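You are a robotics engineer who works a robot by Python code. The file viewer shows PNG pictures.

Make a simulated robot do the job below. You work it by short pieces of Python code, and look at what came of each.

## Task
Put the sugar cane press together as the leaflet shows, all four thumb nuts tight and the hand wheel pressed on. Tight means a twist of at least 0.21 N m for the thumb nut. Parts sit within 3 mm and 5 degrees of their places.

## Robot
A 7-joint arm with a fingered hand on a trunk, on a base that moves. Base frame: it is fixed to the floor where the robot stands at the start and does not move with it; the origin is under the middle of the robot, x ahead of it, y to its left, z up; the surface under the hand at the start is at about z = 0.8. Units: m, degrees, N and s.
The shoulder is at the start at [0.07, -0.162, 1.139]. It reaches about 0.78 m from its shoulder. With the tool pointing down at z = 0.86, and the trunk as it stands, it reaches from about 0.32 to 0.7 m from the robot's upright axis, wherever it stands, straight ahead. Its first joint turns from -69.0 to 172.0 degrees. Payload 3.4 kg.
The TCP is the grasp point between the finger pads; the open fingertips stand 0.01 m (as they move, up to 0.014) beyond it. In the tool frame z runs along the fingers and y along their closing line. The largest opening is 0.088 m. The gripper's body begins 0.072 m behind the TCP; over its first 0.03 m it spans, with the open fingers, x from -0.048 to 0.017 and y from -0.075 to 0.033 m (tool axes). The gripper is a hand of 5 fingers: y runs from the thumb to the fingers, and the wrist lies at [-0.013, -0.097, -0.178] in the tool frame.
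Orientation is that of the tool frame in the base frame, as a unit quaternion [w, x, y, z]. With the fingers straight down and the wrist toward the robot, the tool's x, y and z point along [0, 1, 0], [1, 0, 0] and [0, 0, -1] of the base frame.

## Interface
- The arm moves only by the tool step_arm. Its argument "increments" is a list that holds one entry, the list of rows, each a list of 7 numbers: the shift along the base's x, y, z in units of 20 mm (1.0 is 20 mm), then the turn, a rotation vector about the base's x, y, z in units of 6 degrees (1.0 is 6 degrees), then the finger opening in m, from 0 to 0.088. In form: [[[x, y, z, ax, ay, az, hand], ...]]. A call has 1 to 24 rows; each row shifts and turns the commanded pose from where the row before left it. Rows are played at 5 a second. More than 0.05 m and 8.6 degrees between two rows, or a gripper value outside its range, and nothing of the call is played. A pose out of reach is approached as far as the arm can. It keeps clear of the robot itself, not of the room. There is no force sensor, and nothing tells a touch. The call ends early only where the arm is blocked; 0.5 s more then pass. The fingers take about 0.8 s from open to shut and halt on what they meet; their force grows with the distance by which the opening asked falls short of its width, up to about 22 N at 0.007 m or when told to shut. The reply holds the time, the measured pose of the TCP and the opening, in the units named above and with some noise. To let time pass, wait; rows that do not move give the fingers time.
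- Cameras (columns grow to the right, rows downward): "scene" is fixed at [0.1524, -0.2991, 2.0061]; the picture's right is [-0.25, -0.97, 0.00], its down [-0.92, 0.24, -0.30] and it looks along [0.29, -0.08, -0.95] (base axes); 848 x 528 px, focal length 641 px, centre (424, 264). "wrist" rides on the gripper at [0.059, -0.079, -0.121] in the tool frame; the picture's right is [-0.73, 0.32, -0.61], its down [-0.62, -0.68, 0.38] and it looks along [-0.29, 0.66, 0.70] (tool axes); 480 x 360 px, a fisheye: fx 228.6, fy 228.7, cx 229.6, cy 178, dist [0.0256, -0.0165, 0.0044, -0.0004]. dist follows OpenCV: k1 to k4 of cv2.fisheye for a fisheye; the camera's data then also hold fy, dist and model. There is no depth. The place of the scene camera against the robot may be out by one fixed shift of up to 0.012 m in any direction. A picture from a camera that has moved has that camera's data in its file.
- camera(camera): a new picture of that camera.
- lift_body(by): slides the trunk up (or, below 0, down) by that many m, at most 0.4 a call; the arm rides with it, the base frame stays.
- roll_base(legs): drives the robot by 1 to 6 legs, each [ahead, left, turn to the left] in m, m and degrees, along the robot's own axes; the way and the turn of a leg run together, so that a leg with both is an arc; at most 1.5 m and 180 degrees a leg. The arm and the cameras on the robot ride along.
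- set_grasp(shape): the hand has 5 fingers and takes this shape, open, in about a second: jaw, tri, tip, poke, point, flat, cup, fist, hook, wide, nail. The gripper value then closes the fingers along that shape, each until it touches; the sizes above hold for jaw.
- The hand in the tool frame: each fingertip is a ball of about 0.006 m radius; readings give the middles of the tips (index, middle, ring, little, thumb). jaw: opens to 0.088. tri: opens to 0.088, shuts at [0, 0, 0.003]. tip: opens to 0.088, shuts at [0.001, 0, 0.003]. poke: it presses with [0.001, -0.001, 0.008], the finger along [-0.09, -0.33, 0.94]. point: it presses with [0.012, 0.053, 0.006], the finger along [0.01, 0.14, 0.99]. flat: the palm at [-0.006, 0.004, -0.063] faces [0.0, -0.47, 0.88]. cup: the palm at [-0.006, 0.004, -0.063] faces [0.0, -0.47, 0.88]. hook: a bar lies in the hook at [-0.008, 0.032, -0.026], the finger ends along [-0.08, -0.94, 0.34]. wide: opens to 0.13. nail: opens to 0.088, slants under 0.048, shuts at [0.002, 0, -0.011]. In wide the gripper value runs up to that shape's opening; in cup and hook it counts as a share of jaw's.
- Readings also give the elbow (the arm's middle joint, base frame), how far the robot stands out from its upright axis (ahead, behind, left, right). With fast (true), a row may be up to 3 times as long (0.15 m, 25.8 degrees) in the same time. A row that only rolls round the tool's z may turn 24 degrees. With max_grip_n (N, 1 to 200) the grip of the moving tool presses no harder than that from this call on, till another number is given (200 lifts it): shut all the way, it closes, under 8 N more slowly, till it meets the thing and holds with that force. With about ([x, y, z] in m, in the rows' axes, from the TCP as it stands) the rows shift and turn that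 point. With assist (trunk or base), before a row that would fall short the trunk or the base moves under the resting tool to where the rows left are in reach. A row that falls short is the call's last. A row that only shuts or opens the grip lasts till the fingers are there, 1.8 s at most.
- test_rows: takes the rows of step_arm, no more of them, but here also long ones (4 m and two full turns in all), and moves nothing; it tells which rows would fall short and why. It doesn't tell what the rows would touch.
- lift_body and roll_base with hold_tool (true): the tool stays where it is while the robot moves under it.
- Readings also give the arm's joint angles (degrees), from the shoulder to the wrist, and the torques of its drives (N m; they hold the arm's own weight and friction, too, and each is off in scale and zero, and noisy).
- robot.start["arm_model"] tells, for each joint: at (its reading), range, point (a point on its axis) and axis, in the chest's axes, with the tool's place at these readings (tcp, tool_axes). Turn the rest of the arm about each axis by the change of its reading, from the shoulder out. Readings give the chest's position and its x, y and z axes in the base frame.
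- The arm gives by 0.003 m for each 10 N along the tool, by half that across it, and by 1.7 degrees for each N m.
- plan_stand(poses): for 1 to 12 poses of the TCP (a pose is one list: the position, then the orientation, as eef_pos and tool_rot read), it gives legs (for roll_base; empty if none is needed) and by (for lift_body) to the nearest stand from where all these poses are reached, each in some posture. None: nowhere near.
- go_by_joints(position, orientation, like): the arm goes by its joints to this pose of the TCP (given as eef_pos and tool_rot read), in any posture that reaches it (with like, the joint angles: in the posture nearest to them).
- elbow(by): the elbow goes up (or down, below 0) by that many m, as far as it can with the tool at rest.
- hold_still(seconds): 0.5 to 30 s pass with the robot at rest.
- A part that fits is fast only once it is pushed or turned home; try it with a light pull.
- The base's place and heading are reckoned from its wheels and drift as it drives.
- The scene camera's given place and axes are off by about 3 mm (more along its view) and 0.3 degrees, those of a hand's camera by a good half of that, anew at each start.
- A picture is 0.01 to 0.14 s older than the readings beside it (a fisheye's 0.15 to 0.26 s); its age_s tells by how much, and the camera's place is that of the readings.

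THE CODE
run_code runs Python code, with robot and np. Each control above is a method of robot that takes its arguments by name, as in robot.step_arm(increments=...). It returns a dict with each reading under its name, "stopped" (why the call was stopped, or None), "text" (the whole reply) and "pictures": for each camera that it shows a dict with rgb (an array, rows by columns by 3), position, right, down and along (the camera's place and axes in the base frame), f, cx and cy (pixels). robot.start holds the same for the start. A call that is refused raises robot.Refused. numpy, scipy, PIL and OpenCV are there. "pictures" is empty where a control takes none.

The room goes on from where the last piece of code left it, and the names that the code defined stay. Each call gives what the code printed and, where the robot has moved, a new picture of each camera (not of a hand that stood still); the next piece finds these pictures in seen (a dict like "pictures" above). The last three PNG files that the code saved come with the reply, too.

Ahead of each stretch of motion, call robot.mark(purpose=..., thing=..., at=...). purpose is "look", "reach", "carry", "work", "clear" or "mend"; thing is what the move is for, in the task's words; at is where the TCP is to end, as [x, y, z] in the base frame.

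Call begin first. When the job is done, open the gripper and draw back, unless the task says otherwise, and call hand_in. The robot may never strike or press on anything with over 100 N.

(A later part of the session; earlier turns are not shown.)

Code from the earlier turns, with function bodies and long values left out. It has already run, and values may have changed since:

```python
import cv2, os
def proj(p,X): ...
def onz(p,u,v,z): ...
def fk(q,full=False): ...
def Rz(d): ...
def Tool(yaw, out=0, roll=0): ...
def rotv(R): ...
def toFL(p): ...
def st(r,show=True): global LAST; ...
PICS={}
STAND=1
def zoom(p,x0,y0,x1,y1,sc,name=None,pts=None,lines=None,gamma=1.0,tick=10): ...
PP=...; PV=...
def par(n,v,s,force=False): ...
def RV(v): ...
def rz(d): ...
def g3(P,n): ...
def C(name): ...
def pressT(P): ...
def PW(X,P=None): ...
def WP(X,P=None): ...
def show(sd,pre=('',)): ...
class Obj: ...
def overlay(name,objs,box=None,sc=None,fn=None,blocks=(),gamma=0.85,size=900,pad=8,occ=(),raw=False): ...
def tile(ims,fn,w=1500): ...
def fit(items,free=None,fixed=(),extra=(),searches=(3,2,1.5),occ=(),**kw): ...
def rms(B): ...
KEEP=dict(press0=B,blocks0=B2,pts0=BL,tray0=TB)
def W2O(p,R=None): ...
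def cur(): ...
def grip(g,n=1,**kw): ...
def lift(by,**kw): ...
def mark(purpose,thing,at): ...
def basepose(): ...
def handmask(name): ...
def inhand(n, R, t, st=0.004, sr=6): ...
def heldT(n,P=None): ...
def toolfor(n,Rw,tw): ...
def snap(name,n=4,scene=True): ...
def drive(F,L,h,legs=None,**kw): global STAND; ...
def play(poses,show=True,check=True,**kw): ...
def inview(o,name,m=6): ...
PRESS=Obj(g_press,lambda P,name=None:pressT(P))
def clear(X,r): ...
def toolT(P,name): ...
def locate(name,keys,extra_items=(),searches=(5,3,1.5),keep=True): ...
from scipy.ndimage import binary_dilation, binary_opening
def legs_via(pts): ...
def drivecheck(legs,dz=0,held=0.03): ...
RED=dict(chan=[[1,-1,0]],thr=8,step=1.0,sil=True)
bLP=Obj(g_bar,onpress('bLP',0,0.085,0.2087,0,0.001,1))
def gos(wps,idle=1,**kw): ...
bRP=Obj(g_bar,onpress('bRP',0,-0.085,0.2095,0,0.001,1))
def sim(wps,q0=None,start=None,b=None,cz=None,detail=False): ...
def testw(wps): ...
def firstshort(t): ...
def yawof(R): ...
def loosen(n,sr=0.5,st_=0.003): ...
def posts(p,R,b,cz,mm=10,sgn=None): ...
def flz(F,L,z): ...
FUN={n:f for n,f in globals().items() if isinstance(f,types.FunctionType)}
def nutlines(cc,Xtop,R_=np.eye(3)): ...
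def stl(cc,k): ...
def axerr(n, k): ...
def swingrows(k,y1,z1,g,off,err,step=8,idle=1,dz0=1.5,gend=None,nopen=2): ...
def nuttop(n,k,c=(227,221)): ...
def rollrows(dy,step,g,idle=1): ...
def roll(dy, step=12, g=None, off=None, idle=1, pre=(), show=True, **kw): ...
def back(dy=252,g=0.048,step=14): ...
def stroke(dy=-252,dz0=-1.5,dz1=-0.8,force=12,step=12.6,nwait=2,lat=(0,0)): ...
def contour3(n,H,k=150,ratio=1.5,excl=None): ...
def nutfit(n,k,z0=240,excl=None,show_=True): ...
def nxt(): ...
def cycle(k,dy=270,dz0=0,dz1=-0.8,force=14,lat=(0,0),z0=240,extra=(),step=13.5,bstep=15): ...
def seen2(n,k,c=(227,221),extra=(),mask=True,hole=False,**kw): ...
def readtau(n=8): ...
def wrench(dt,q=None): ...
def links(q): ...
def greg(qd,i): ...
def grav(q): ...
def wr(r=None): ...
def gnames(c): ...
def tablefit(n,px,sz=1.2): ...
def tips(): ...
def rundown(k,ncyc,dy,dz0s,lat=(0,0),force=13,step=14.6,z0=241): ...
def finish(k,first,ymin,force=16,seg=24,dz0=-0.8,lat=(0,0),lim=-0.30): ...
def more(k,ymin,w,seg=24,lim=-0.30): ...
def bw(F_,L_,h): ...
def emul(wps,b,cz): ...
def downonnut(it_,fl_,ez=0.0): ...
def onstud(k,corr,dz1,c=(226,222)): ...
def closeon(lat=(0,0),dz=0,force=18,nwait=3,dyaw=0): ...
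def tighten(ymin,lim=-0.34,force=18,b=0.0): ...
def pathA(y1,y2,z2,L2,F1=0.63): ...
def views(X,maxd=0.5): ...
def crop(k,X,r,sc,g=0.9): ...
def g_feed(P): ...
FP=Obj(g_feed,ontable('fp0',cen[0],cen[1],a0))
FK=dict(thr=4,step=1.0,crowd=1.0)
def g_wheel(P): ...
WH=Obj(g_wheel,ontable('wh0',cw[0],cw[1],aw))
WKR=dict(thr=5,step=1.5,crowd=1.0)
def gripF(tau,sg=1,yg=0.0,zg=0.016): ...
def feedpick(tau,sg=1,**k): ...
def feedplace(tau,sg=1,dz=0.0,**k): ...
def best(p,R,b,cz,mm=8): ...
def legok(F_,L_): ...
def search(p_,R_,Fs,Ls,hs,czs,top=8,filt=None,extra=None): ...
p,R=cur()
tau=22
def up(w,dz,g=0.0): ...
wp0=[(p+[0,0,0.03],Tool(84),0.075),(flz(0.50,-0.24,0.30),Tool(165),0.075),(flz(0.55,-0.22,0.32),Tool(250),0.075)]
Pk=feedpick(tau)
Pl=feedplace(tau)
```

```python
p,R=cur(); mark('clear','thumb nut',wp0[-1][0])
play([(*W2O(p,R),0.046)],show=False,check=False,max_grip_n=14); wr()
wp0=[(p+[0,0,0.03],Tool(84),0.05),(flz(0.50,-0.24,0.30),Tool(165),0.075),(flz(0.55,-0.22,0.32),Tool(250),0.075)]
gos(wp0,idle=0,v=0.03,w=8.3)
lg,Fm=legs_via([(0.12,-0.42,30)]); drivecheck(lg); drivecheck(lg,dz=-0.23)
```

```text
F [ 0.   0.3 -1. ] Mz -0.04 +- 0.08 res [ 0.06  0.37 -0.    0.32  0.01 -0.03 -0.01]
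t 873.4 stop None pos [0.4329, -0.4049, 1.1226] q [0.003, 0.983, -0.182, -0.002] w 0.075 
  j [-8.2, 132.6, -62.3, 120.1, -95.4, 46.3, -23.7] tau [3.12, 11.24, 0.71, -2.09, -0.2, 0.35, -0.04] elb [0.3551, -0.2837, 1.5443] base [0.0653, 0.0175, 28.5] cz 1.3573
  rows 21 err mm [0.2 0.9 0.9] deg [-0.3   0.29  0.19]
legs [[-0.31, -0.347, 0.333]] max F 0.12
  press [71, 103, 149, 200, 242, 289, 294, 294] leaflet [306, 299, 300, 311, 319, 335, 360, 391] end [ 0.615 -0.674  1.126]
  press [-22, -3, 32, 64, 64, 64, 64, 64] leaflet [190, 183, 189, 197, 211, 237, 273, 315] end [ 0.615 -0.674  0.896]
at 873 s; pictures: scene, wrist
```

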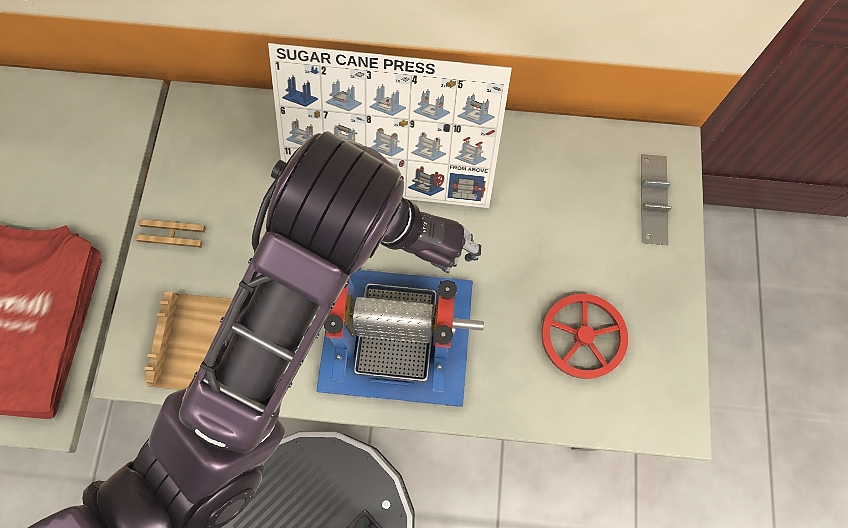

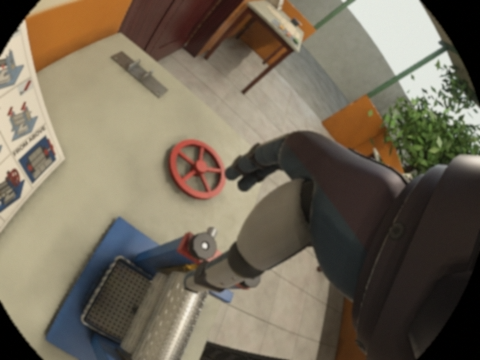

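```python
mark('reach','feed plate',Pk[0])
drive(0,0,0,legs=lg); print(STAND)
n=nxt(); snap(n); nm='W'+n
sd,B=fit([(FP,nm,FK),(WH,nm,WKR)],free=['st%d'%STAND,nm+'t',nm+'r'],searches=(10,7,5,3,2,1.5)); show(sd,('st',nm+'t')); rms(B); KEEP['loc'+nm]=B
print(toFL(np.array([*basepose()[:2],0])),basepose()[2],toFL(cur()[0]),yawof(cur()[1]))
tile([overlay(nm,[FP,WH,PRESS],box=(0,0,480,360),sc=2.5)],'c.png',1250)
```

```text
t 876.7 stop None pos [0.3349, -0.853, 1.123] q [0.001, 0.985, -0.17, -0.002] w 0.075 
  j [-8.1, 132.5, -62.5, 119.9, -95.3, 46.2, -23.8] tau [2.39, 11.37, 1.28, -1.58, -0.32, 0.38, 0.03] elb [0.2545, -0.7382, 1.5441] base [-0.041, -0.4381, 30.0] cz 1.3567
resync mm [-3.3 -0.2 -1. ] deg [-0.14  0.18 -0.02]
base F,L [ 0.121 -0.423  0.   ] 31.2
19
W250tx=0.0(1.5)  W250ty=-0.1(1.5)  W250tz=0.6(0.6)  st19a=1.32(0.12)  st19x=8.8(1.7)  st19y=-2.2(1.8)
W250:387/1.56 W250:102/0.26
[ 0.1218 -0.4243  0.    ] 31.321088472416726 [ 0.6226 -0.6717  1.1207] -108.36775665142429
at 877 s; pictures: scene, wrist, c.png
```

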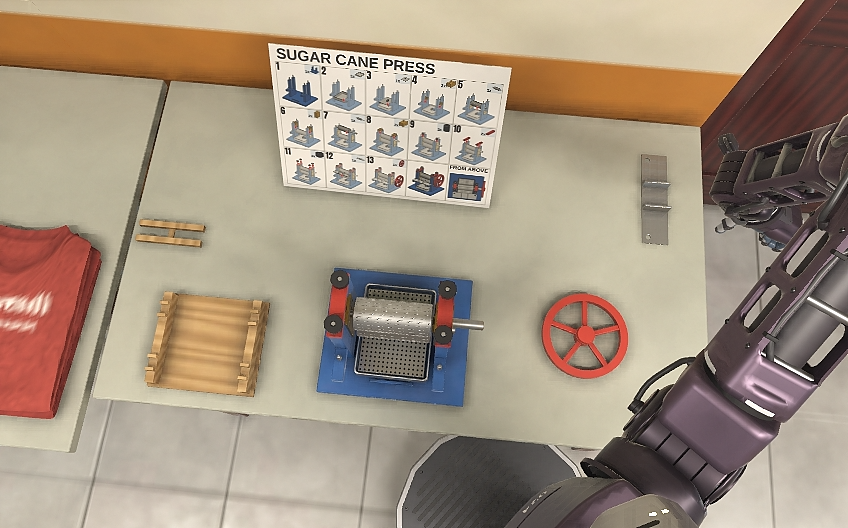

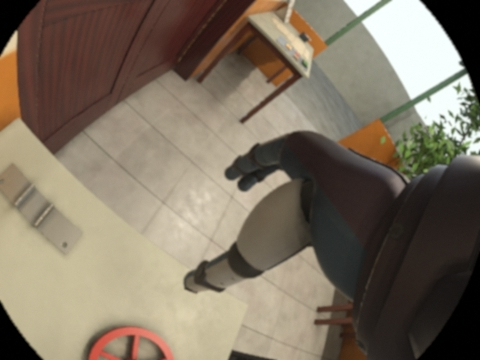

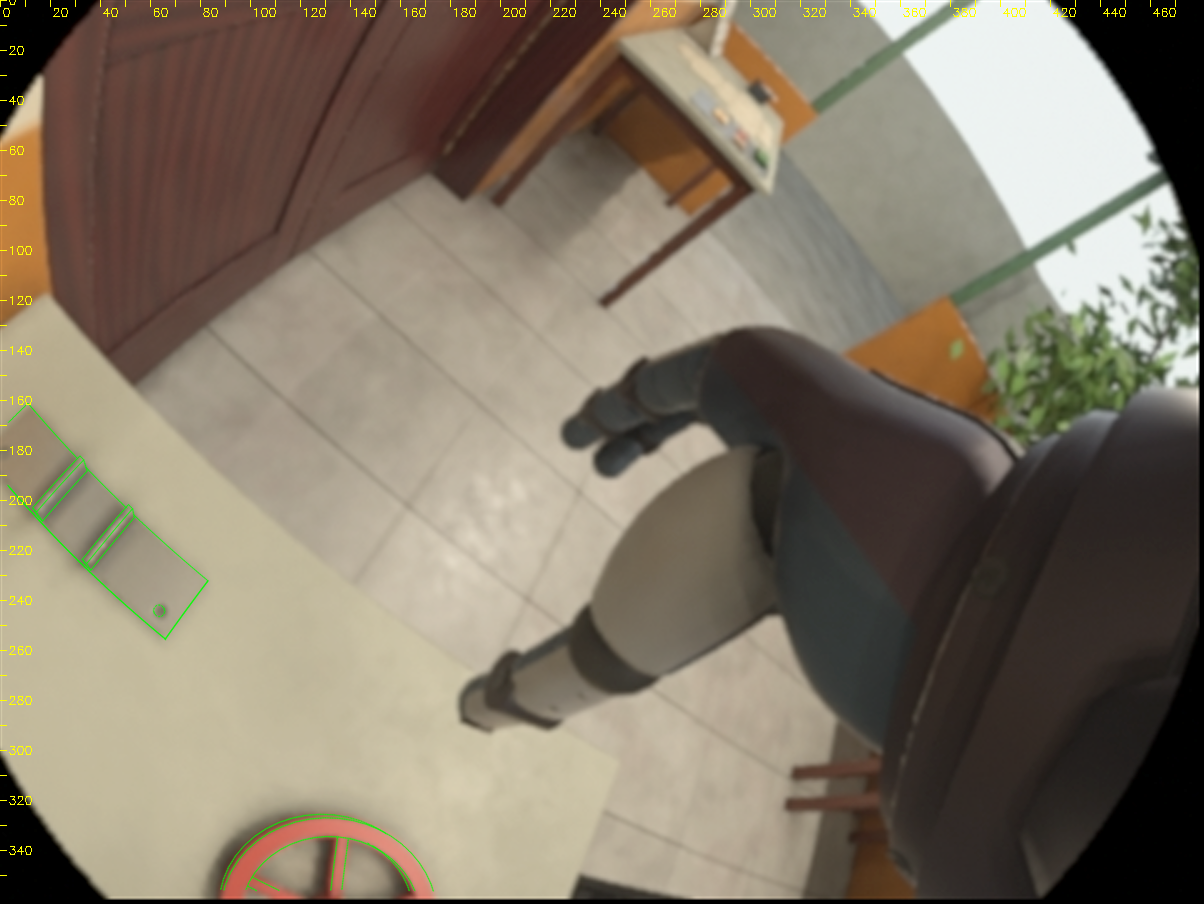

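```python
cs=C('S217'); cw_=C(nm)
print('floor edge',[toFL(onz(cs,*u,0.0)).round(3) for u in [(705,205),(845,215)]],[toFL(onz(cw_,*u,0.0)).round(3) for u in [(56,153),(170,70)]])
print('table corner',toFL(onz(cs,702,127,0.8)).round(3),toFL(onz(cs,709,458,0.8)).round(3))
zoom(PICS['S217'],640,0,848,240,4,name='c.png',gamma=0.6,tick=20)
Pk=feedpick(tau); print('wrist',toFL(Pk[0]+Pk[1]@[-0.013,-0.097,-0.178]))
```

```text
floor edge [array([ 1.178, -1.095,  0.   ]), array([ 1.187, -1.563,  0.   ])] [array([ 1.175, -1.038,  0.   ]), array([ 1.177, -2.292,  0.   ])]
table corner [ 0.986 -0.747  0.8  ] [ 0.312 -0.738  0.8  ]
wrist [ 0.7122 -0.7216  0.9778]
at 877 s; pictures: c.png
```

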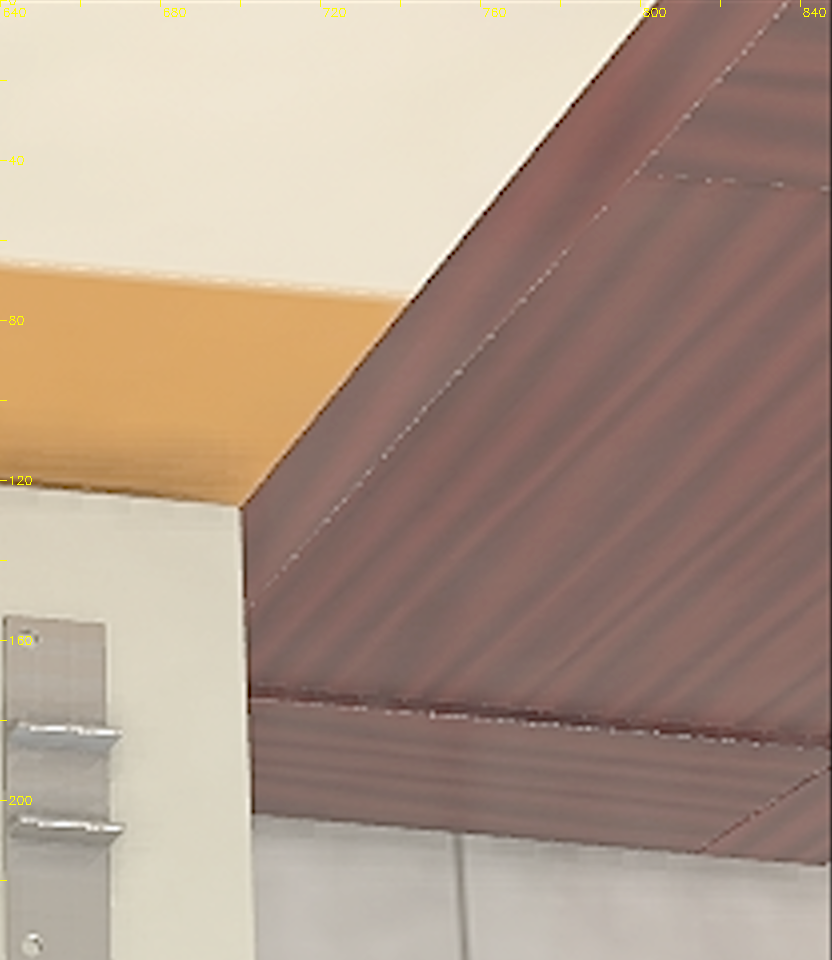

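```python
Pk=feedpick(tau); cz1=LAST['chest position'][2]-0.23
mid=(flz(0.73,-0.66,0.085),RV(rotv(Pk[1]@Tool(340).T)*0.5)@Tool(302),0.075)
w1=[mid,up(Pk,0.04,0.075)]
t_=testw(emul(w1+[up(Pk,0)],basepose(),cz1)); print(t_[:100])
if t_.startswith('every'):
    lift(-0.23); print(sim(w1))
    gos(w1,idle=2,v=0.035,vend=0.012); n=nxt(); snap(n); nm='W'+n; loosen(n,0.15,0.004)
    sd,B=fit([(FP,nm,FK)],free=[nm+'t',nm+'r'],searches=(8,5,3,2,1.5)); show(sd,(nm,)); rms(B)
    tile([overlay(nm,[FP],pad=20,size=900)],'c.png',1000)
```

```text
every row is in reach
fingertips at the last pose, as now bent (base frame): [[0.561, -0.901, 1.048]
t 880.0 stop None pos [0.3344, -0.8518, 0.8933] q [0.001, 0.985, -0.17, -0.001] w 0.075 
  j [-8.2, 132.2, -62.4, 119.8, -95.6, 46.2, -23.4] tau [2.43, 10.49, 1.41, -2.19, -0.34, 0.46, 0.03] elb [0.256, -0.7344, 1.3149] base [-0.041, -0.4382, 30.0] cz 1.129
  cmd-meas mm [0.3 0.1 2.6]
(array([  21.6709,  106.2307,  -85.6987,   68.2895, -147.656 ,  -24.3049,  -62.0659]), {'m': 15, 'c': 122, 'e': 0, 'l': 295})
t 883.2 stop None pos [0.5192, -0.8921, 0.8583] q [-0.108, 0.81, 0.554, 0.159] w 0.0751 
  j [16.7, 107.2, -82.4, 69.4, -143.3, -24.5, -64.6] tau [2.02, 14.55, 2.44, -2.97, 0.21, -0.03, -0.06] elb [0.2362, -0.813, 1.1956] base [-0.041, -0.4382, 30.0] cz 1.1289
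  rows 15 err mm [1.  0.9 0.6] deg [ 0.13 -0.12 -0.02]
W251rx=0.20(0.13)  W251ry=0.08(0.14)  W251rz=0.02(0.13)  W251tx=0.5(0.5)  W251ty=-2.0(0.5)  W251tz=3.3(0.5)
W251:373/0.99
at 883 s; pictures: scene, wrist, c.png
```

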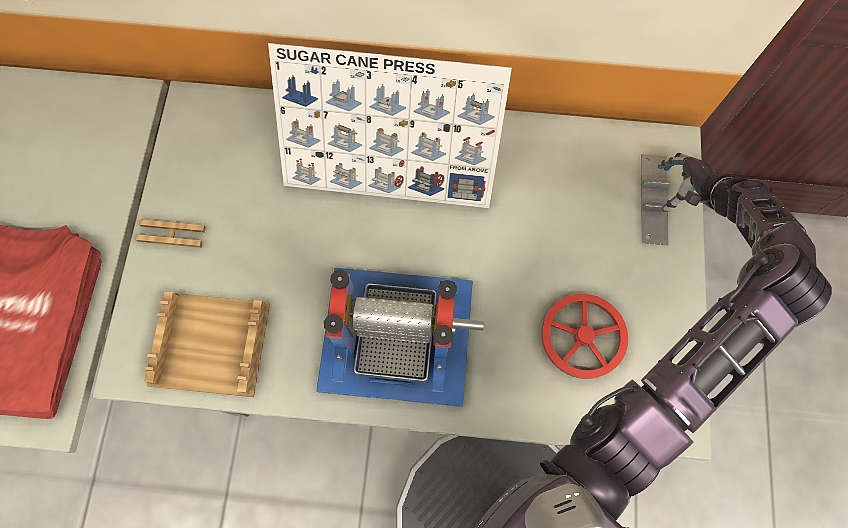

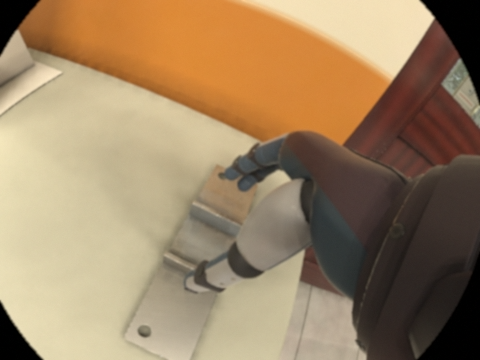

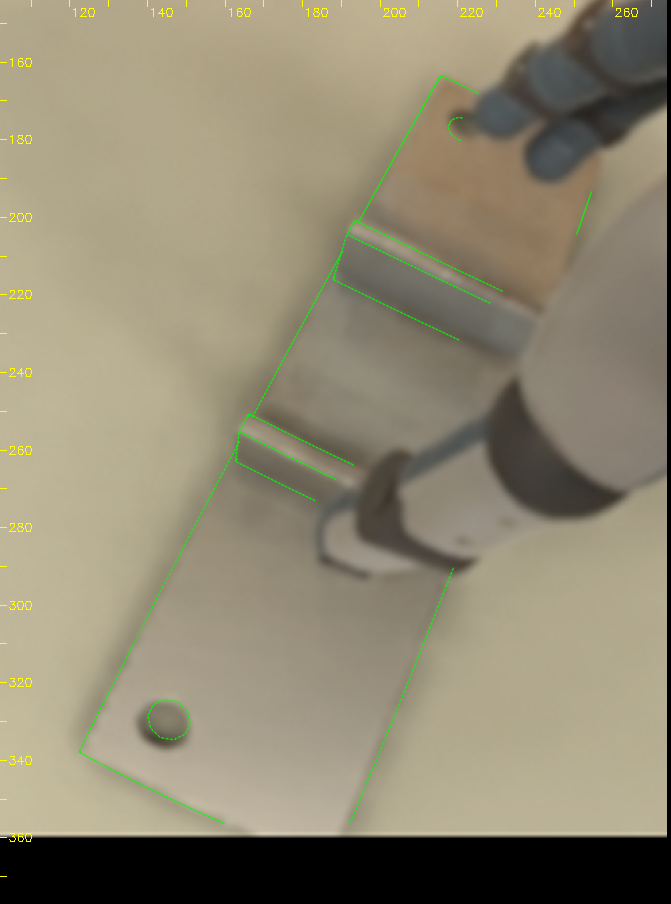

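```python
PP['W251tz']=(0,0.0012); PV['fp_r']=0.005; PP['fp_hx']=(0.085,0.0003); PV['fp_hx']=0.085
its=[(FP,'S217',FK),(FP,'S195',FK),(FP,'W111',FK),(FP,'W87',FK),(FP,'W251',FK),(WH,'W87',WKR),(FP,'W250',FK)]
sd,B=fit(its,free=['fp','W111t','W111r','W87t','W87r','W251t','W251r','W250t','W250r'],searches=(2.5,2,1.5,1.2)); show(sd,('fp','W251')); rms(B)
tile([overlay('W251',[FP],pad=12,size=900),zoom(PICS['W251'],130,316,160,346,20,tick=0)],'c.png',1500)
R_,t_=toolT(PV,'W251'); Ro,to_=FP.pose(PV); print('TCP in plate',(Ro.T@(t_-to_)*1e3).round(1),np.degrees(rotv(R_@feedpick(tau)[1].T)).round(2))
```

```text
W251rx=0.11(0.13)  W251ry=0.00(0.14)  W251rz=-0.06(0.14)  W251tx=0.8(0.5)  W251ty=-2.2(0.7)  W251tz=1.0(0.7)  fp0_a=-19.97(0.12)  fp0_x=537.8(0.3)  fp0_y=-882.7(0.4)  fp_fh=24.1(0.8)  fp_ft=2.1(0.1)  fp_fw=25.6(0.2)  fp_fx=25.9(0.1)  fp_h=2.7(0.8)  fp_hx=84.8(0.2)  fp_hy=14.0(0.3)  fp_l=98.9(0.3)  fp_r=4.2(0.2)  fp_w=26.9(0.2)
S217:292/0.27 S195:294/0.27 W111:381/0.45 W87:259/0.29 W251:311/0.56 W87:384/0.18 W250:349/0.65
TCP in plate [ 0.3 -1.6 58.9] [0.24 0.08 0.02]
at 883 s; pictures: c.png
```

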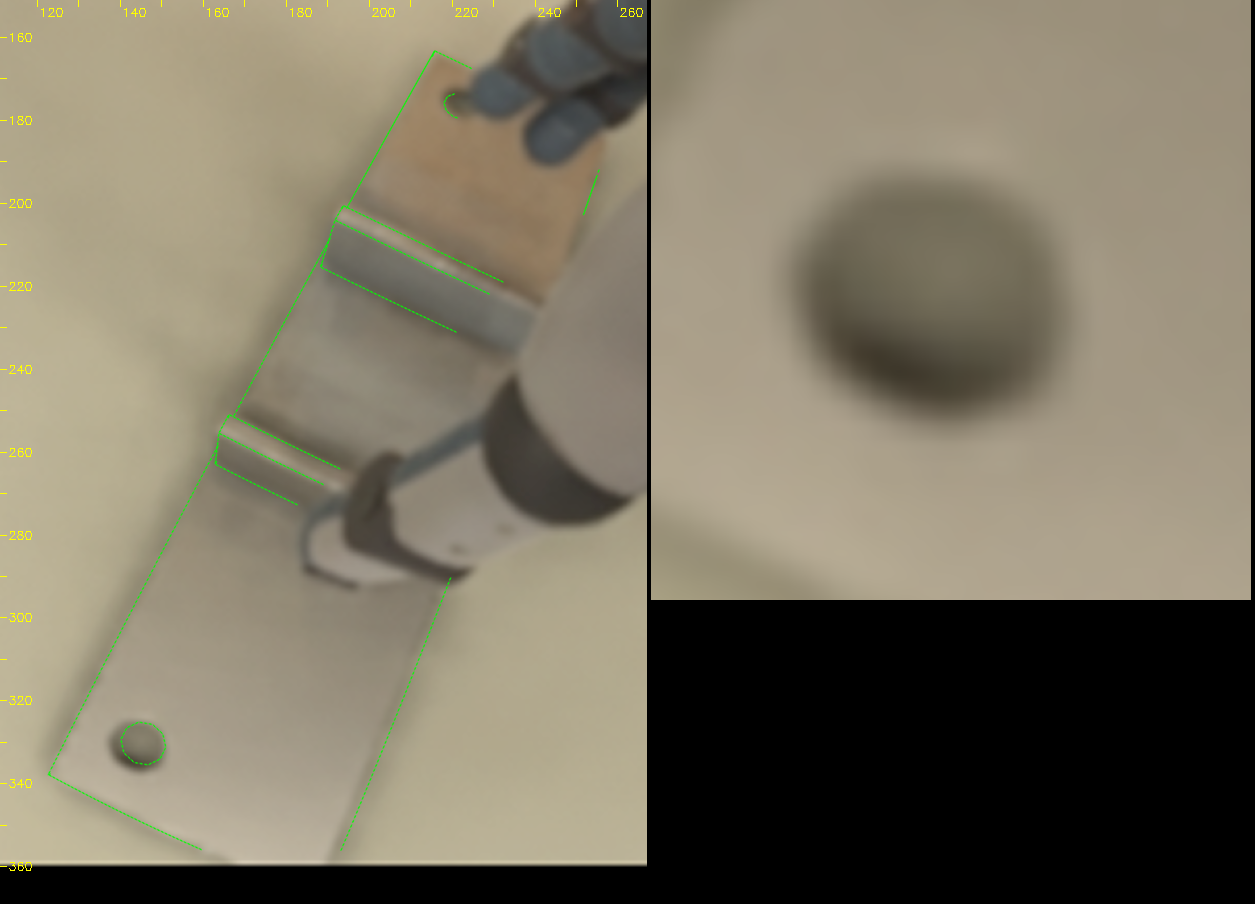

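```python
for k,v,s in [('fp_r',0.0052,0.0002),('fp_hy',0.0145,0.0003),('fp_hx',0.085,0.0002)]: par(k,v,s,True)
p,R=cur(); d=Ro@np.array([-0.3,1.2,-40.6])*1e-3; mark('reach','feed plate',p+d)
gos([(p+[d[0],d[1],d[2]*0.5],R,0.075),(p+d,R,0.075)],idle=2,v=0.014,v0=0.01,vend=0.005,blend=0.008); wr(); n=nxt(); snap(n); nm='W'+n; loosen(n,0.12,0.003)
PV[nm+'tx'],PV[nm+'ty'],PV[nm+'tz']=g3(PV,'W251t')
sd,B=fit([(FP,nm,FK)],free=[nm+'t',nm+'r'],searches=(4,3,2,1.5)); show(sd,(nm,)); rms(B)
R_,t_=toolT(PV,nm); print('TCP in plate',(Ro.T@(t_-to_)*1e3).round(1),tips())
tile([overlay(nm,[FP],pad=12,size=900)],'c.png',1000)
```

```text
t 884.4 stop None pos [0.52, -0.8903, 0.8194] q [-0.108, 0.81, 0.554, 0.159] w 0.0751 
  j [19.9, 101.2, -86.5, 65.4, -138.8, -23.8, -70.5] tau [1.8, 14.66, 2.72, -2.76, 0.13, -0.09, 0.0] elb [0.2437, -0.8151, 1.1616] base [-0.041, -0.4382, 30.0] cz 1.1289
  rows 6 err mm [1.7 1.5 2.3] deg [ 0.13 -0.12 -0.02]
   F [-1.   0.7  1.2] Mz -0.03 +- 0.11 res [ 0.21  0.3   0.2   0.3  -0.05  0.04  0.01]
W252rx=-0.00(0.10)  W252ry=-0.03(0.11)  W252rz=-0.05(0.10)  W252tx=0.9(0.3)  W252ty=-1.5(0.3)  W252tz=-0.1(0.3)
W252:400/0.93
TCP in plate [ 1.   0.4 17.2] [[6.2, 42.5, 3.9], [-7.0, 42.5, 2.5], [0.3, -43.6, 2.9]]
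at 884 s; pictures: scene, wrist, c.png
```

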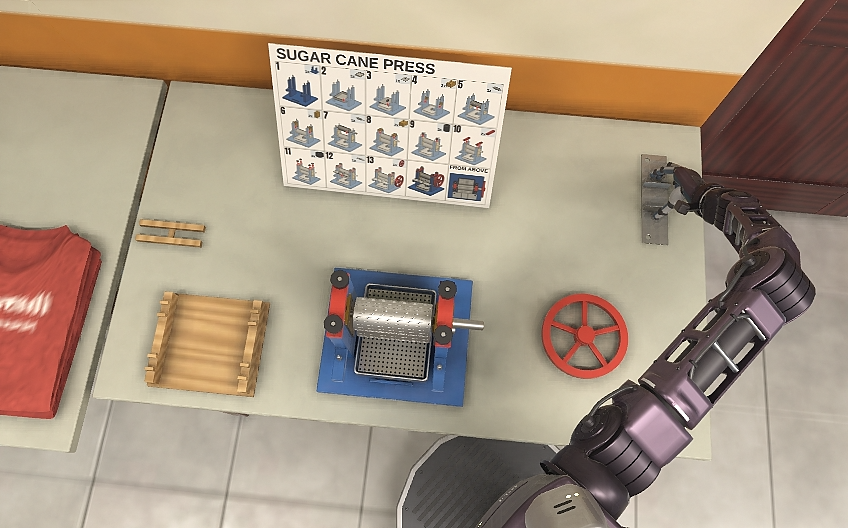

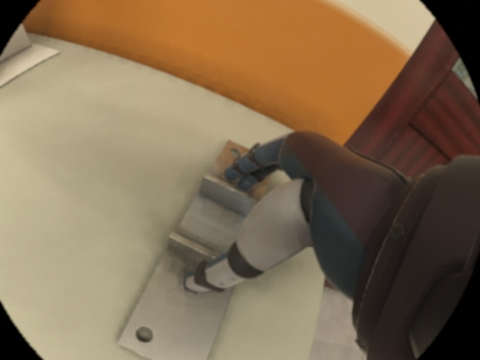

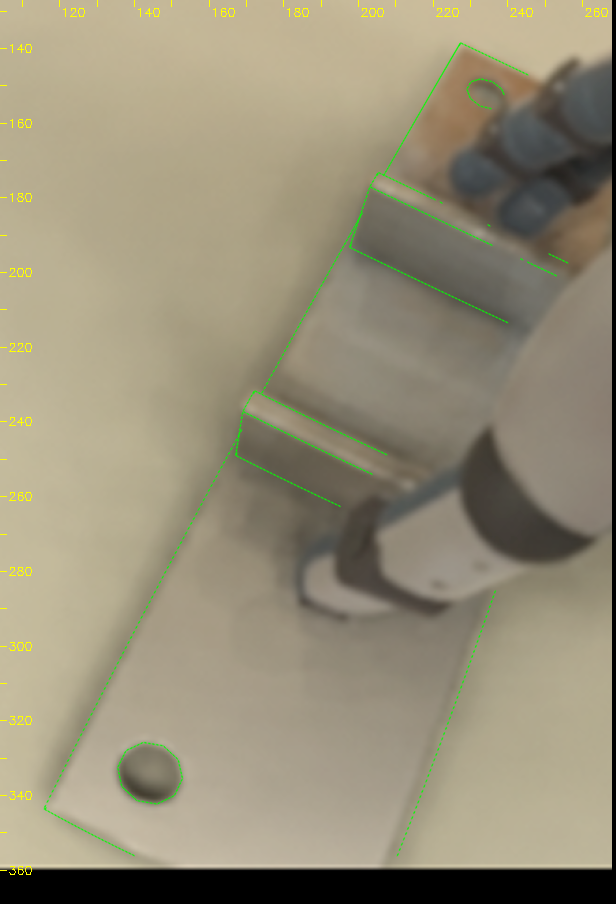

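```python
grip(0.0,n=5,max_grip_n=15); print(tips())
p,R=cur(); mark('carry','feed plate',feedplace(tau)[0])
gos([(p+[0,0,0.035],R,0.0)],idle=2,v=0.012,v0=0.004,vend=0.008); wr(); n=nxt(); snap(n); nm='W'+n; print(tips())
tg,Rg=gripF(tau,zg=0.0172); FH=Obj(g_feed,inhand('fpH',Rg.T,-Rg.T@tg)); loosen(n,0.01,0.0001)
sd,B=fit([(FH,nm,FK)],free=['fpH'],searches=(6,4,3,2,1.5)); show(sd,('fpH',)); rms(B)
def platerep(nm):
    Rw,tw=FH.pose(PV,nm); print('  plate tilt about length %.1f, about width %.1f'%(np.degrees(np.arcsin(Rw[2,1])),np.degrees(np.arcsin(Rw[2,0]))),'z',((tw[2]-PV['tab'])*1e3).round(1))
platerep(nm)
tile([overlay(nm,[FH],pad=12,size=900)],'c.png',1000)
```

```text
t 886.8 stop None pos [0.5203, -0.8905, 0.8193] q [-0.108, 0.811, 0.553, 0.159] w 0.0506 
  j [19.8, 101.2, -86.4, 65.4, -138.9, -23.8, -70.4] tau [0.79, 14.25, 2.54, -3.02, 0.01, -0.2, 0.01] elb [0.2437, -0.8151, 1.1616] base [-0.041, -0.4382, 30.0] cz 1.1289
  rows 5 err mm [2.  1.3 2.2] deg [ 0.13 -0.09 -0.18]
[[7.6, 29.4, 3.3], [-6.8, 29.8, 2.6], [0.1, -32.8, 3.0]]
t 888.1 stop None pos [0.5198, -0.8909, 0.8541] q [-0.108, 0.811, 0.553, 0.159] w 0.0506 
  j [16.7, 106.6, -82.4, 69.7, -142.1, -23.7, -66.0] tau [1.12, 14.66, 3.37, -3.87, 0.3, -0.28, 0.05] elb [0.239, -0.8128, 1.19] base [-0.0411, -0.4382, 30.0] cz 1.1296
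  rows 6 err mm [1.5 0.9 2. ] deg [ 0.13 -0.09 -0.18]
   F [-0.4  0.5  2.5] Mz 0.02 +- 0.11 res [-0.85 -0.35  0.14 -0.5  -0.02 -0.04  0.02]
[[7.6, 29.4, 3.3], [-6.8, 29.8, 2.6], [0.1, -32.8, 3.0]]
fpH_rx=1.18(0.72)  fpH_ry=0.12(0.17)  fpH_rz=-0.06(0.13)  fpH_tx=-1.0(0.1)  fpH_ty=-0.2(0.2)  fpH_tz=0.1(0.3)
W253:298/0.69
  plate tilt about length 1.3, about width -0.1 z 35.5
at 888 s; pictures: scene, wrist, c.png
```

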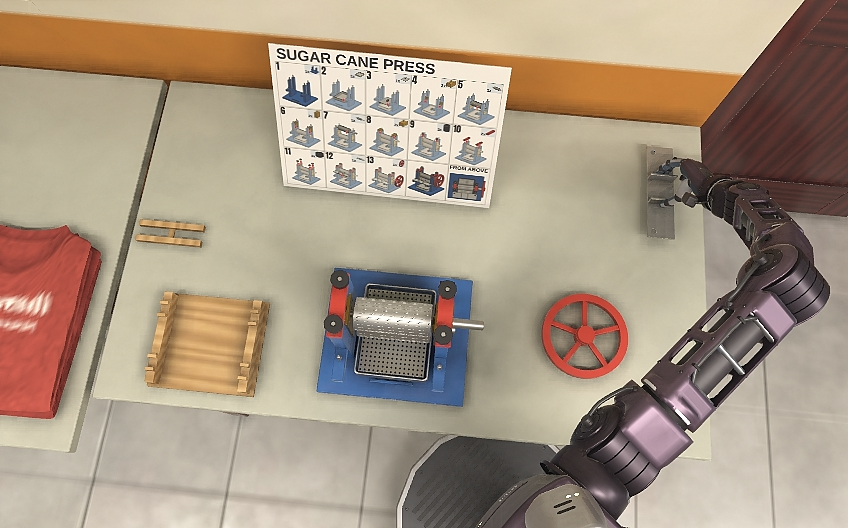

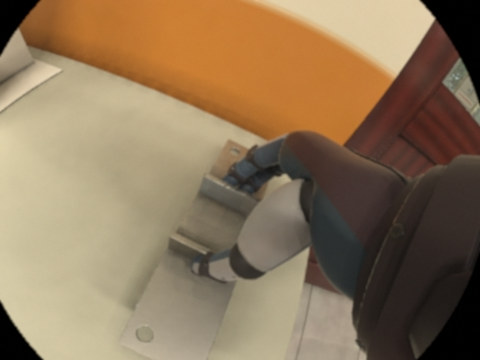

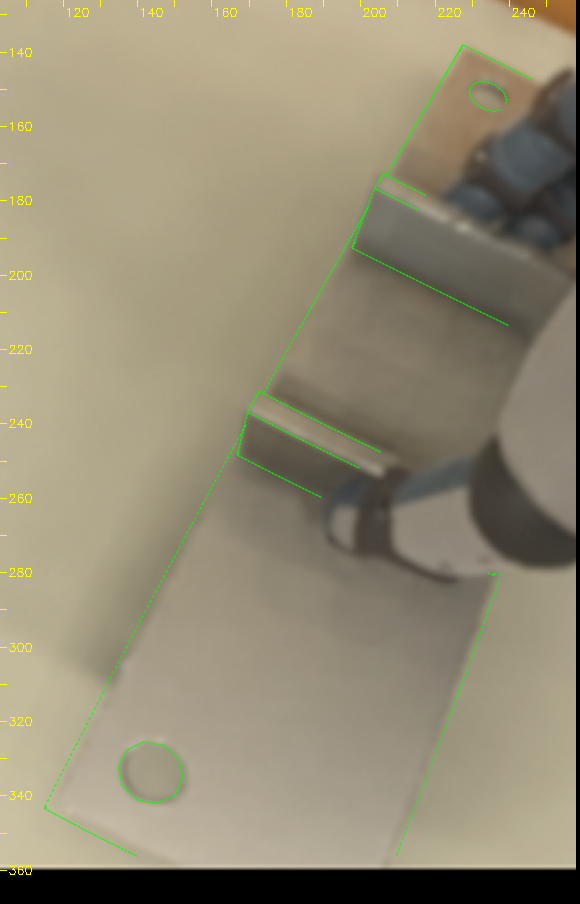

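```python
def feedtool(dz=0.0,dx=0.0,dy=0.0,rot=(0,0,0)):
    Rp_,tp_=pressT(PV); Ro=Rp_@RV(np.radians(rot))@rz(-90); to_=PW([-0.0705-PV['fp_hy']+dx,dy,0.1157+dz]); return toolfor('fpH',Ro,to_)
FUN['feedtool']=feedtool
x=feedtool(); print([np.shape(v) for v in x]); 
if np.shape(x[0])==(3,3):
    _ft=feedtool
    def feedtool(*a,**k): R,t=_ft(*a,**k); return t,R
print(toFL(feedtool()[0]),toFL(feedplace(tau)[0]))
q0=np.array(LAST['joint angles'])
def jline(q1,n=12):
    b=basepose(); cz=LAST['chest position'][2]; out=[]
    for s in np.linspace(0,1,n+1)[1:]:
        p,R=fk(np.radians(q0+(np.array(q1)-q0)*s)); out.append((Rz(b[2])@p+[b[0],b[1],cz],Rz(b[2])@R,0.0))
    return out
nz=cur()[1].T@[0,0,1]
for sp2,cz2 in (((-0.22,0.0,55),1.3),((-0.2,0.1,45),1.28),((-0.22,0.1,40),1.26),((-0.22,0.18,30),1.24)):
    b2=bw(*sp2); pre=feedtool(dz=0.10,dx=-0.05); print(sp2,cz2,'now at',toFL(emul([pre],b2,cz2)[0][0]+[0,0,cz2-LAST['chest position'][2]]).round(3))
    for x in posts(*pre,b2,cz2,sgn=1,mm=15)[::2]:
        if x[0][4]>0: continue
        L_=jline(x[0]); tl_=max(np.degrees(np.arccos((w[1]@nz)[2])) for w in L_); qe,inf=sim([feedtool(dz=0.03),feedtool()],q0=x[0],b=b2,cz=cz2)
        print('   ',x[:3],'tilt',round(tl_),'zmin',round(min(w[0][2] for w in L_)+cz2-LAST['chest position'][2],3),'end',qe.round().astype(int),inf)
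```

```text
[(3,), (3, 3)]
[ 0.3942 -0.1536  0.9344] [ 0.3937 -0.1526  0.9334]
(-0.22, 0.0, 55) 1.3 now at [ 0.577 -0.792  1.034]
    ([-20, 125, -82, 118, -130, 27, 39], 21, 138) tilt 19 zmin 0.99 end [ -30  106  -67   95 -118   31   26] {'m': 25, 'c': 28, 'e': 0, 'l': 421}
    ([2, 125, -91, 118, -124, 39, 23], 22, 138) tilt 15 zmin 1.0 end [   1  104  -88   95 -119   39   18] {'m': 26, 'c': 28, 'e': 0, 'l': 421}
    ([24, 126, -99, 118, -122, 52, 12], 21, 138) tilt 11 zmin 1.011 end [  26  105 -105   95 -120   45   13] {'m': 25, 'c': 28, 'e': 0, 'l': 421}
    ([45, 128, -105, 118, -124, 64, 3], 17, 138) tilt 7 zmin 1.026 end [  49  108 -120   95 -123   52    7] {'m': 19, 'c': 28, 'e': 0, 'l': 421}
(-0.2, 0.1, 45) 1.28 now at [ 0.591 -0.8    1.034]
    ([-15, 128, -88, 119, -146, 26, 41], 18, 138) tilt 18 zmin 0.98 end [ -28  109  -72   98 -133   28   32] {'m': 20, 'c': 28, 'e': 0, 'l': 421}
    ([6, 128, -95, 119, -134, 36, 20], 18, 138) tilt 14 zmin 0.988 end [   4  108  -91   98 -129   37   18] {'m': 23, 'c': 28, 'e': 0, 'l': 421}
    ([26, 130, -101, 119, -129, 47, 5], 16, 138) tilt 9 zmin 1.003 end [  29  109 -107   98 -129   44    9] {'m': 21, 'c': 28, 'e': 0, 'l': 421}
(-0.22, 0.1, 40) 1.26 now at [ 0.641 -0.76   1.034]
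    ([-5, 131, -81, 117, -124, 34, 12], 15, 138) tilt 12 zmin 0.986 end [ -10  110  -72   96 -121   38    8] {'m': 20, 'c': 28, 'e': 0, 'l': 421}
    ([15, 130, -86, 117, -121, 46, 0], 17, 138) tilt 8 zmin 0.989 end [  14  109  -86   96 -123   46    1] {'m': 21, 'c': 28, 'e': 0, 'l': 421}
    ([34, 129, -91, 117, -122, 58, -9], 17, 138) tilt 6 zmin 0.991 end [  35  109  -98   96 -125   53   -5] {'m': 22, 'c': 28, 'e': 0, 'l': 421}
(-0.22, 0.18, 30) 1.24 now at [ 0.694 -0.745  1.034]
    ([4, 131, -78, 110, -118, 36, -7], 15, 138) tilt 7 zmin 0.972 end [  -1  110  -71   91 -120   40   -8] {'m': 20, 'c': 28, 'e': 0, 'l': 421}
    ([22, 129, -82, 110, -119, 48, -17], 18, 138) tilt 4 zmin 0.974 end [  20  108  -83   91 -123   47  -14] {'m': 22, 'c': 28, 'e': 0, 'l': 421}
    ([42, 128, -87, 110, -121, 60, -26], 19, 138) tilt 2 zmin 0.976 end [  42  108  -95   91 -126   54  -20] {'m': 22, 'c': 28, 'e': 0, 'l': 421}
at 888 s; pictures: none, as the robot has not moved
```

```python
sp2=(-0.22,0.1,40); cz2=1.26; b2=bw(*sp2); q1=[15,130,-86,117,-121,46,0]
lift(cz2-LAST['chest position'][2]); q0=np.array(LAST['joint angles'])
L_=jline(q1,n=6); L_[-1]=emul([feedtool(dz=0.10,dx=-0.05)],b2,LAST['chest position'][2])[0]
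t_=testw(L_+emul([feedtool(dz=0.03),feedtool()],b2,cz2)); print(t_[:100],sim(L_))
if t_.startswith('every'): gos(L_,idle=0,v=0.03,w=6.5,v0=0.01,vend=0.012)
def platedrive(legs):
    b=list(basepose()); p,R=cur(); rel=Rz(-b[2])@(p-np.array([b[0],b[1],0])); Rr=Rz(-b[2])@R; Rh,th=heldT('fpH'); out=[]
    for lg in legs:
        for s in np.linspace(0,1,11)[1:]:
            t_=lg[2]*s; d=rz(b[2]+t_/2)[:2,:2]@np.array(lg[:2])*s*np.sinc(t_/360); bb=(b[0]+d[0],b[1]+d[1],b[2]+t_); pp_=Rz(bb[2])@rel+[bb[0],bb[1],0]; RR=Rz(bb[2])@Rr
            X=np.array([pp_+RR@(th+Rh@[x,y,0]) for x in np.linspace(-0.1,0.1,7) for y in(-0.027,0.027)]); out.append(round(clear(X,np.zeros(len(X)))*1e3))
        b=list(bb)
    print('  plate clear',out)
for pts in ([sp2],[(-0.17,-0.22,35),sp2]):
    lg,Fm=legs_via(pts); drivecheck(lg); platedrive(lg)
```

```text
t 890.3 stop None pos [0.519, -0.8913, 0.9818] q [-0.108, 0.81, 0.554, 0.159] w 0.0506 
  j [14.8, 106.9, -81.4, 69.7, -140.5, -24.2, -66.9] tau [1.32, 15.58, 3.72, -3.44, 0.22, -0.17, 0.08] elb [0.2401, -0.8101, 1.319] base [-0.041, -0.4382, 30.0] cz 1.2566
  cmd-meas mm [ 0.7  0.5 -0.7]
every row is in reach
fingertips at the last pose, as now bent (base frame): [[0.355, -0.995, 0.932] (array([  28.823 ,  129.758 ,  -89.2656,  116.6534, -120.8385,   55.0786,   -7.5374]), {'m': 17, 'c': 252, 'e': 0, 'l': 344})
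t 894.1 stop None pos [0.3203, -0.9399, 1.0355] q [0.047, 0.951, -0.253, 0.173] w 0.0506 
  j [26.6, 130.3, -87.6, 117.6, -120.5, 54.7, -6.6] tau [-1.69, 10.81, 3.16, -2.61, -0.39, 0.47, -0.01] elb [0.1572, -0.801, 1.4204] base [-0.041, -0.4382, 30.0] cz 1.2571
  rows 16 err mm [1.2 1.3 1.1] deg [0.1  0.14 0.35]
legs [[0.242, 0.578, 8.679]] max F 0.122
  press [208, 208, 202, 129, 65, 25, 20, 83] leaflet [392, 367, 340, 332, 343, 372, 409, 446] end [ 0.344 -0.149  1.039]
  plate clear [216, 216, 182, 118, 64, 42, 9, 0, 24, 57]
legs [[-0.01, 0.356, 3.679], [0.244, 0.213, 5.0]] max F 0.122
  press [208, 208, 208, 208, 208, 208, 208, 208, 177, 143, 117, 81, 54, 48, 59, 83] leaflet [427, 425, 429, 433, 435, 442, 452, 466, 450, 438, 431, 429, 432, 437, 441, 446] end [ 0.344 -0.149  1.039]
  plate clear [216, 216, 216, 216, 216, 213, 193, 173, 155, 144, 116, 95, 71, 42, 35, 40, 44, 49, 53, 57]
at 894 s; pictures: scene, wrist
```

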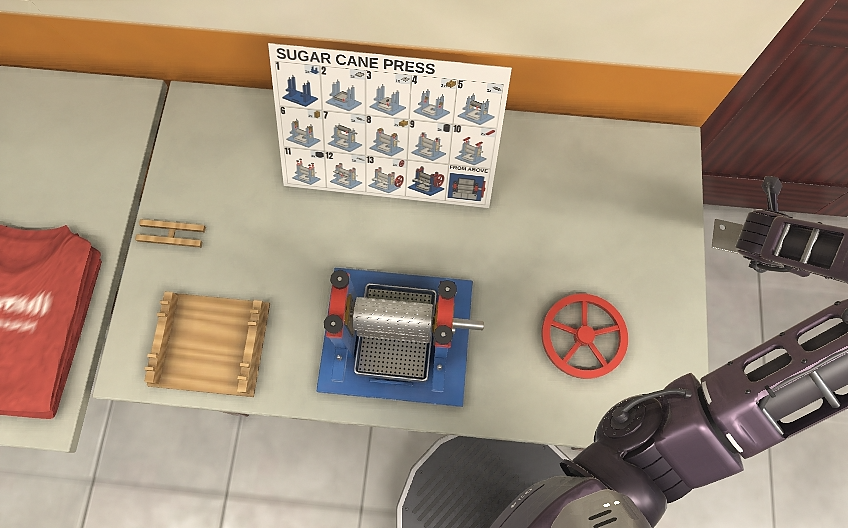

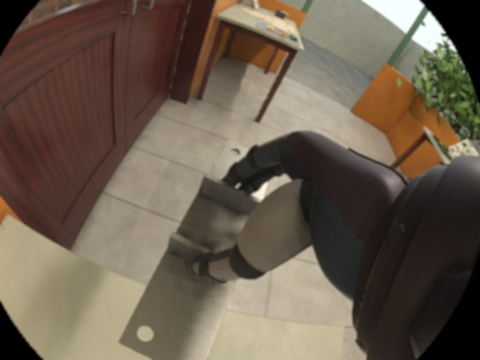

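```python
lg,Fm=legs_via([(-0.21,-0.2,36),(-0.225,0.1,40)]); c_=drivecheck(lg); platedrive(lg)
mark('carry','feed plate',feedtool()[0])
drive(0,0,0,legs=lg); print(STAND)
def addmask(nm,o,grow=2):
    c=C(nm); R,t=o.pose(PV,nm); m=np.zeros((360,480),np.uint8)
    for bx in o.geom(PV).boxes:
        xs=np.linspace(bx[0],bx[1],9)
        for a,b in zip(xs[:-1],xs[1:]):
            X=np.array([[x,y,z] for x in(a,b) for y in bx[2:4] for z in bx[4:6]])@R.T+t; cv2.fillConvexPoly(m,cv2.convexHull(proj(c,X).astype(np.float32)).round().astype(np.int32),1)
    return binary_dilation(m>0,iterations=grow)
def seefeed(n,first=False,searches=(5,4,3,2,1.5)):
    nm='W'+n; handmask(nm); m0=PICS[nm]['mask'].copy()
    for k in ('tx','ty','tz','rx','ry','rz'): PP['fpH_'+k]=(PV['fpH_'+k],0.001 if k[0]=='t' else 1.0)
    sd,B=fit([(FH,nm,FK)],free=['fpH'],searches=(3,2,1.5)); show(sd,('fpH',)); rms(B)
    PICS[nm]['mask']=m0|addmask(nm,FH)
    if not first: loosen(n,0.3,0.003)
    locate(nm,['press'],extra_items=[(o,nm,RED) for o in(bLP,bRP) if inview(o,nm)],searches=searches,keep=first); PICS[nm]['mask']=m0
    Rw,tw=FH.pose(PV,nm); Rp_,_=pressT(PV)
    for s,l in((-1,'left'),(1,'right')): print('  %s hole bottom vs pin base'%l,((WP(tw+Rw@[s*0.085,PV['fp_hy'],0])-[-0.0705,-s*0.085,0.1157])*1e3).round(1))
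    print('  rot vs goal (press axes)',np.degrees(rotv(Rp_.T@Rw@rz(90))).round(1))
FUN.update(seefeed=seefeed,addmask=addmask,feedtool=feedtool)
n=nxt(); snap(n); seefeed(n,True,(12,8,5,4,3,2,1.5))
tile([overlay('W'+n,[FH,PRESS,bLP,bRP],box=(0,0,480,360),sc=2.5)],'c.png',1250)
```

```text
legs [[-0.014, 0.4, 4.679], [0.247, 0.171, 4.0]] max F 0.122
  press [208, 208, 208, 208, 208, 208, 208, 208, 176, 148, 116, 85, 65, 61, 69, 87] leaflet [426, 425, 430, 433, 438, 448, 463, 483, 468, 457, 450, 447, 447, 448, 449, 451] end [ 0.339 -0.149  1.039]
  plate clear [216, 216, 216, 216, 216, 197, 175, 154, 143, 143, 124, 97, 72, 58, 57, 59, 60, 61, 61, 62]
t 898.9 stop None pos [0.2757, -0.2648, 1.0366] q [0.033, 0.966, -0.185, 0.177] w 0.048 
  j [26.6, 130.4, -87.6, 117.5, -120.0, 54.6, -6.7] tau [-1.1, 11.17, 3.01, -2.01, -0.52, 0.49, 0.07] elb [0.0909, -0.1527, 1.4147] base [-0.1597, 0.1787, 38.9] cz 1.2571
resync mm [ 2.6 -2.8  0.7] deg [ 0.2   0.09 -0.24]
base F,L [-0.215  0.106  0.   ] 40.2
20
fpH_rx=1.40(0.47)  fpH_ry=-0.30(0.19)  fpH_rz=0.19(0.10)  fpH_tx=0.2(0.1)  fpH_ty=0.0(0.1)  fpH_tz=-0.7(0.3)
W254:345/1.02
W254tx=-0.1(1.5)  W254ty=-0.0(1.5)  W254tz=1.1(0.3)  st20a=1.16(0.11)  st20x=-6.8(1.7)  st20y=-5.4(1.7)
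  rot [ 0.02  0.05 -0.03] W254:325/0.54 W254:121/0.25 W254:145/1.39
  left hole bottom vs pin base [-42.4   2.9 100.6]
  right hole bottom vs pin base [-42.1   2.9 101.2]
  rot vs goal (press axes) [-0.2 -0.1  0.1]
at 899 s; pictures: scene, wrist, c.png
```

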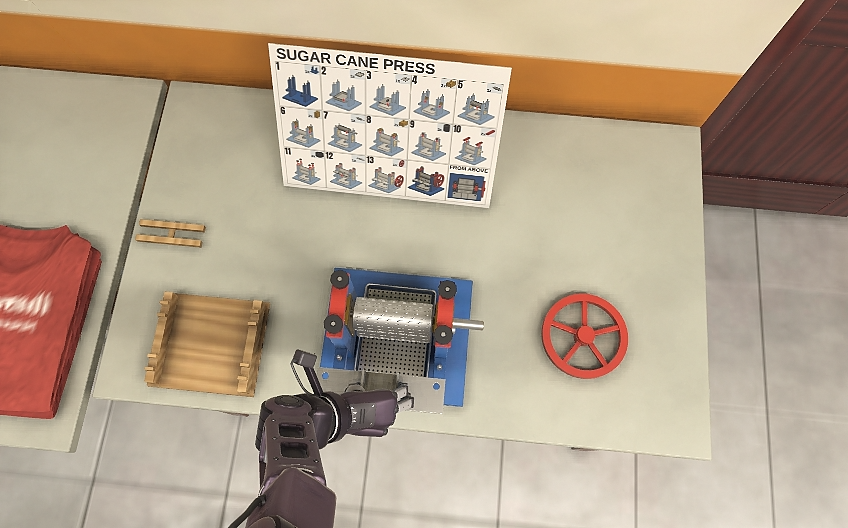

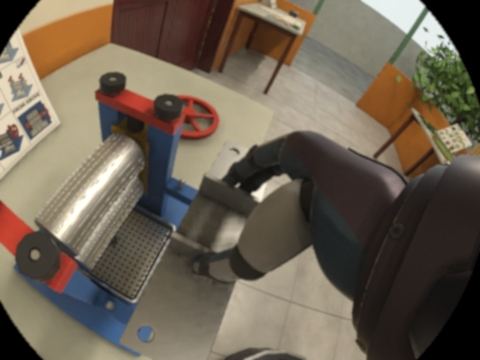

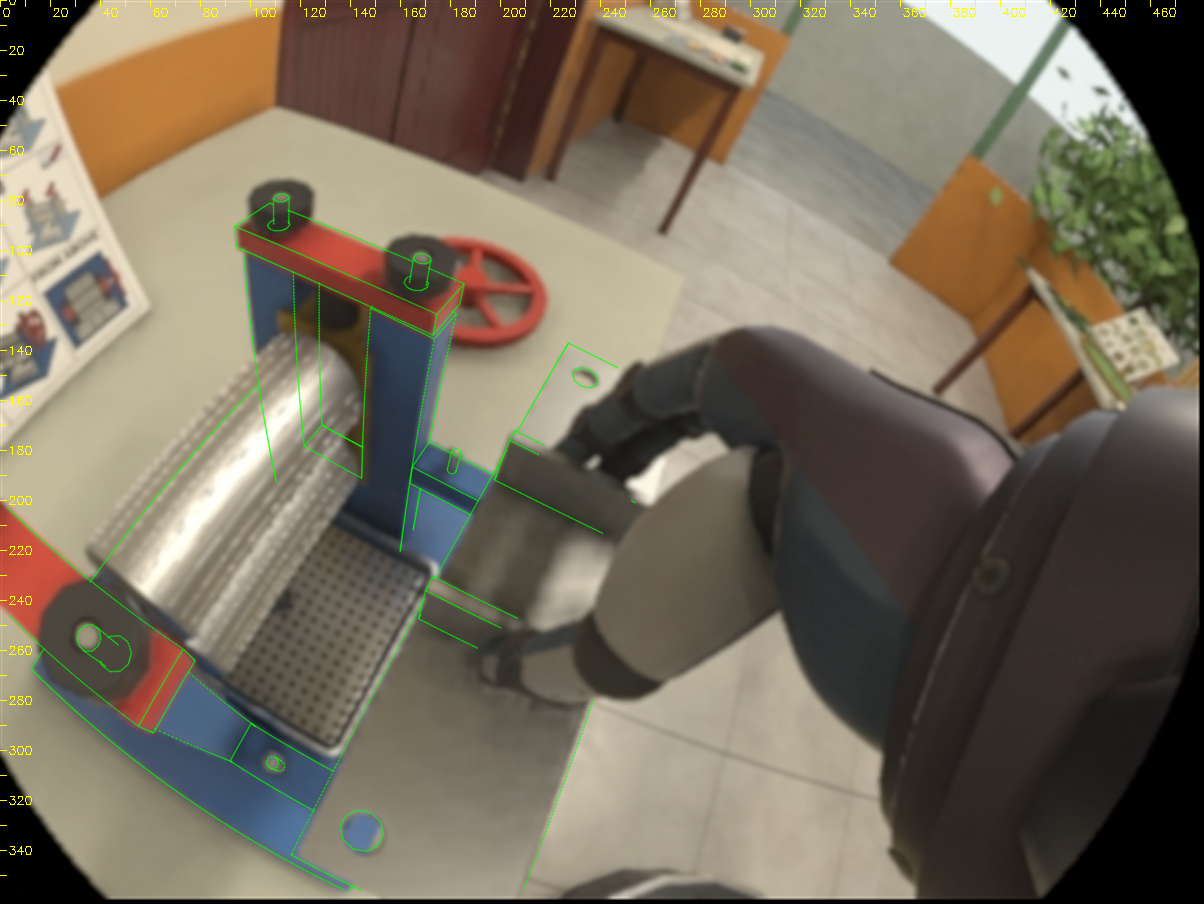

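```python
wp=[(*feedtool(dz=0.045,dx=-0.012),0.0),(*feedtool(dz=0.023,dx=-0.0005),0.0)]; print(sim(wp+[feedtool()]))
pf,Rf=feedtool(); print('camera at final (press mm)',(WP(pf+Rf@[0.059,-0.079,-0.121])*1e3).round())
gos(wp,idle=2,v=0.02,v0=0.01,vend=0.005,blend=0.015); wr(); n=nxt(); snap(n); seefeed(n)
nm='W'+n; tile([overlay(nm,[FH,PRESS],box=(105,290,185,360),sc=9),overlay(nm,[FH,PRESS],box=(195,125,265,195),sc=9),zoom(PICS[nm],105,290,185,360,9,tick=0),zoom(PICS[nm],195,125,265,195,9,tick=0)],'c.png',1400)
```

```text
(array([  27.4739,  110.0125,  -94.7149,   97.0848, -123.7174,   49.3063,   -2.9931]), {'m': 21, 'c': 29, 'e': 0, 'l': 422})
camera at final (press mm) [-72.  78. 268.]
t 900.5 stop None pos [0.3139, -0.2821, 0.9574] q [0.033, 0.966, -0.184, 0.176] w 0.0487 
  j [26.4, 114.3, -91.3, 101.8, -123.0, 51.8, -4.0] tau [-0.45, 13.18, 2.51, -2.13, -0.52, 0.43, 0.06] elb [0.1451, -0.1617, 1.3485] base [-0.1597, 0.1788, 38.9] cz 1.2571
  rows 8 err mm [-0.4  1.2 -0.9] deg [-0.24  0.05  0.03]
   F [-0.  -0.3  1.6] Mz 0.03 +- 0.10 res [-0.58  0.78 -0.32  0.23 -0.03 -0.09  0.02]
fpH_rx=1.95(0.54)  fpH_ry=-0.06(0.19)  fpH_rz=-0.76(0.11)  fpH_tx=-0.1(0.1)  fpH_ty=0.6(0.1)  fpH_tz=-0.7(0.3)
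W255:356/1.38
W255tx=1.0(0.2)  W255ty=-1.9(0.1)  W255tz=-0.0(0.2)
  rot [-0.1   0.29 -0.15] W255:193/0.60 W255:127/0.65 W255:161/0.97
  left hole bottom vs pin base [ 1.9  0.4 22.8]
  right hole bottom vs pin base [-0.6  0.4 22.5]
  rot vs goal (press axes) [ 0.1 -0.9 -0.8]
at 901 s; pictures: scene, wrist, c.png
```

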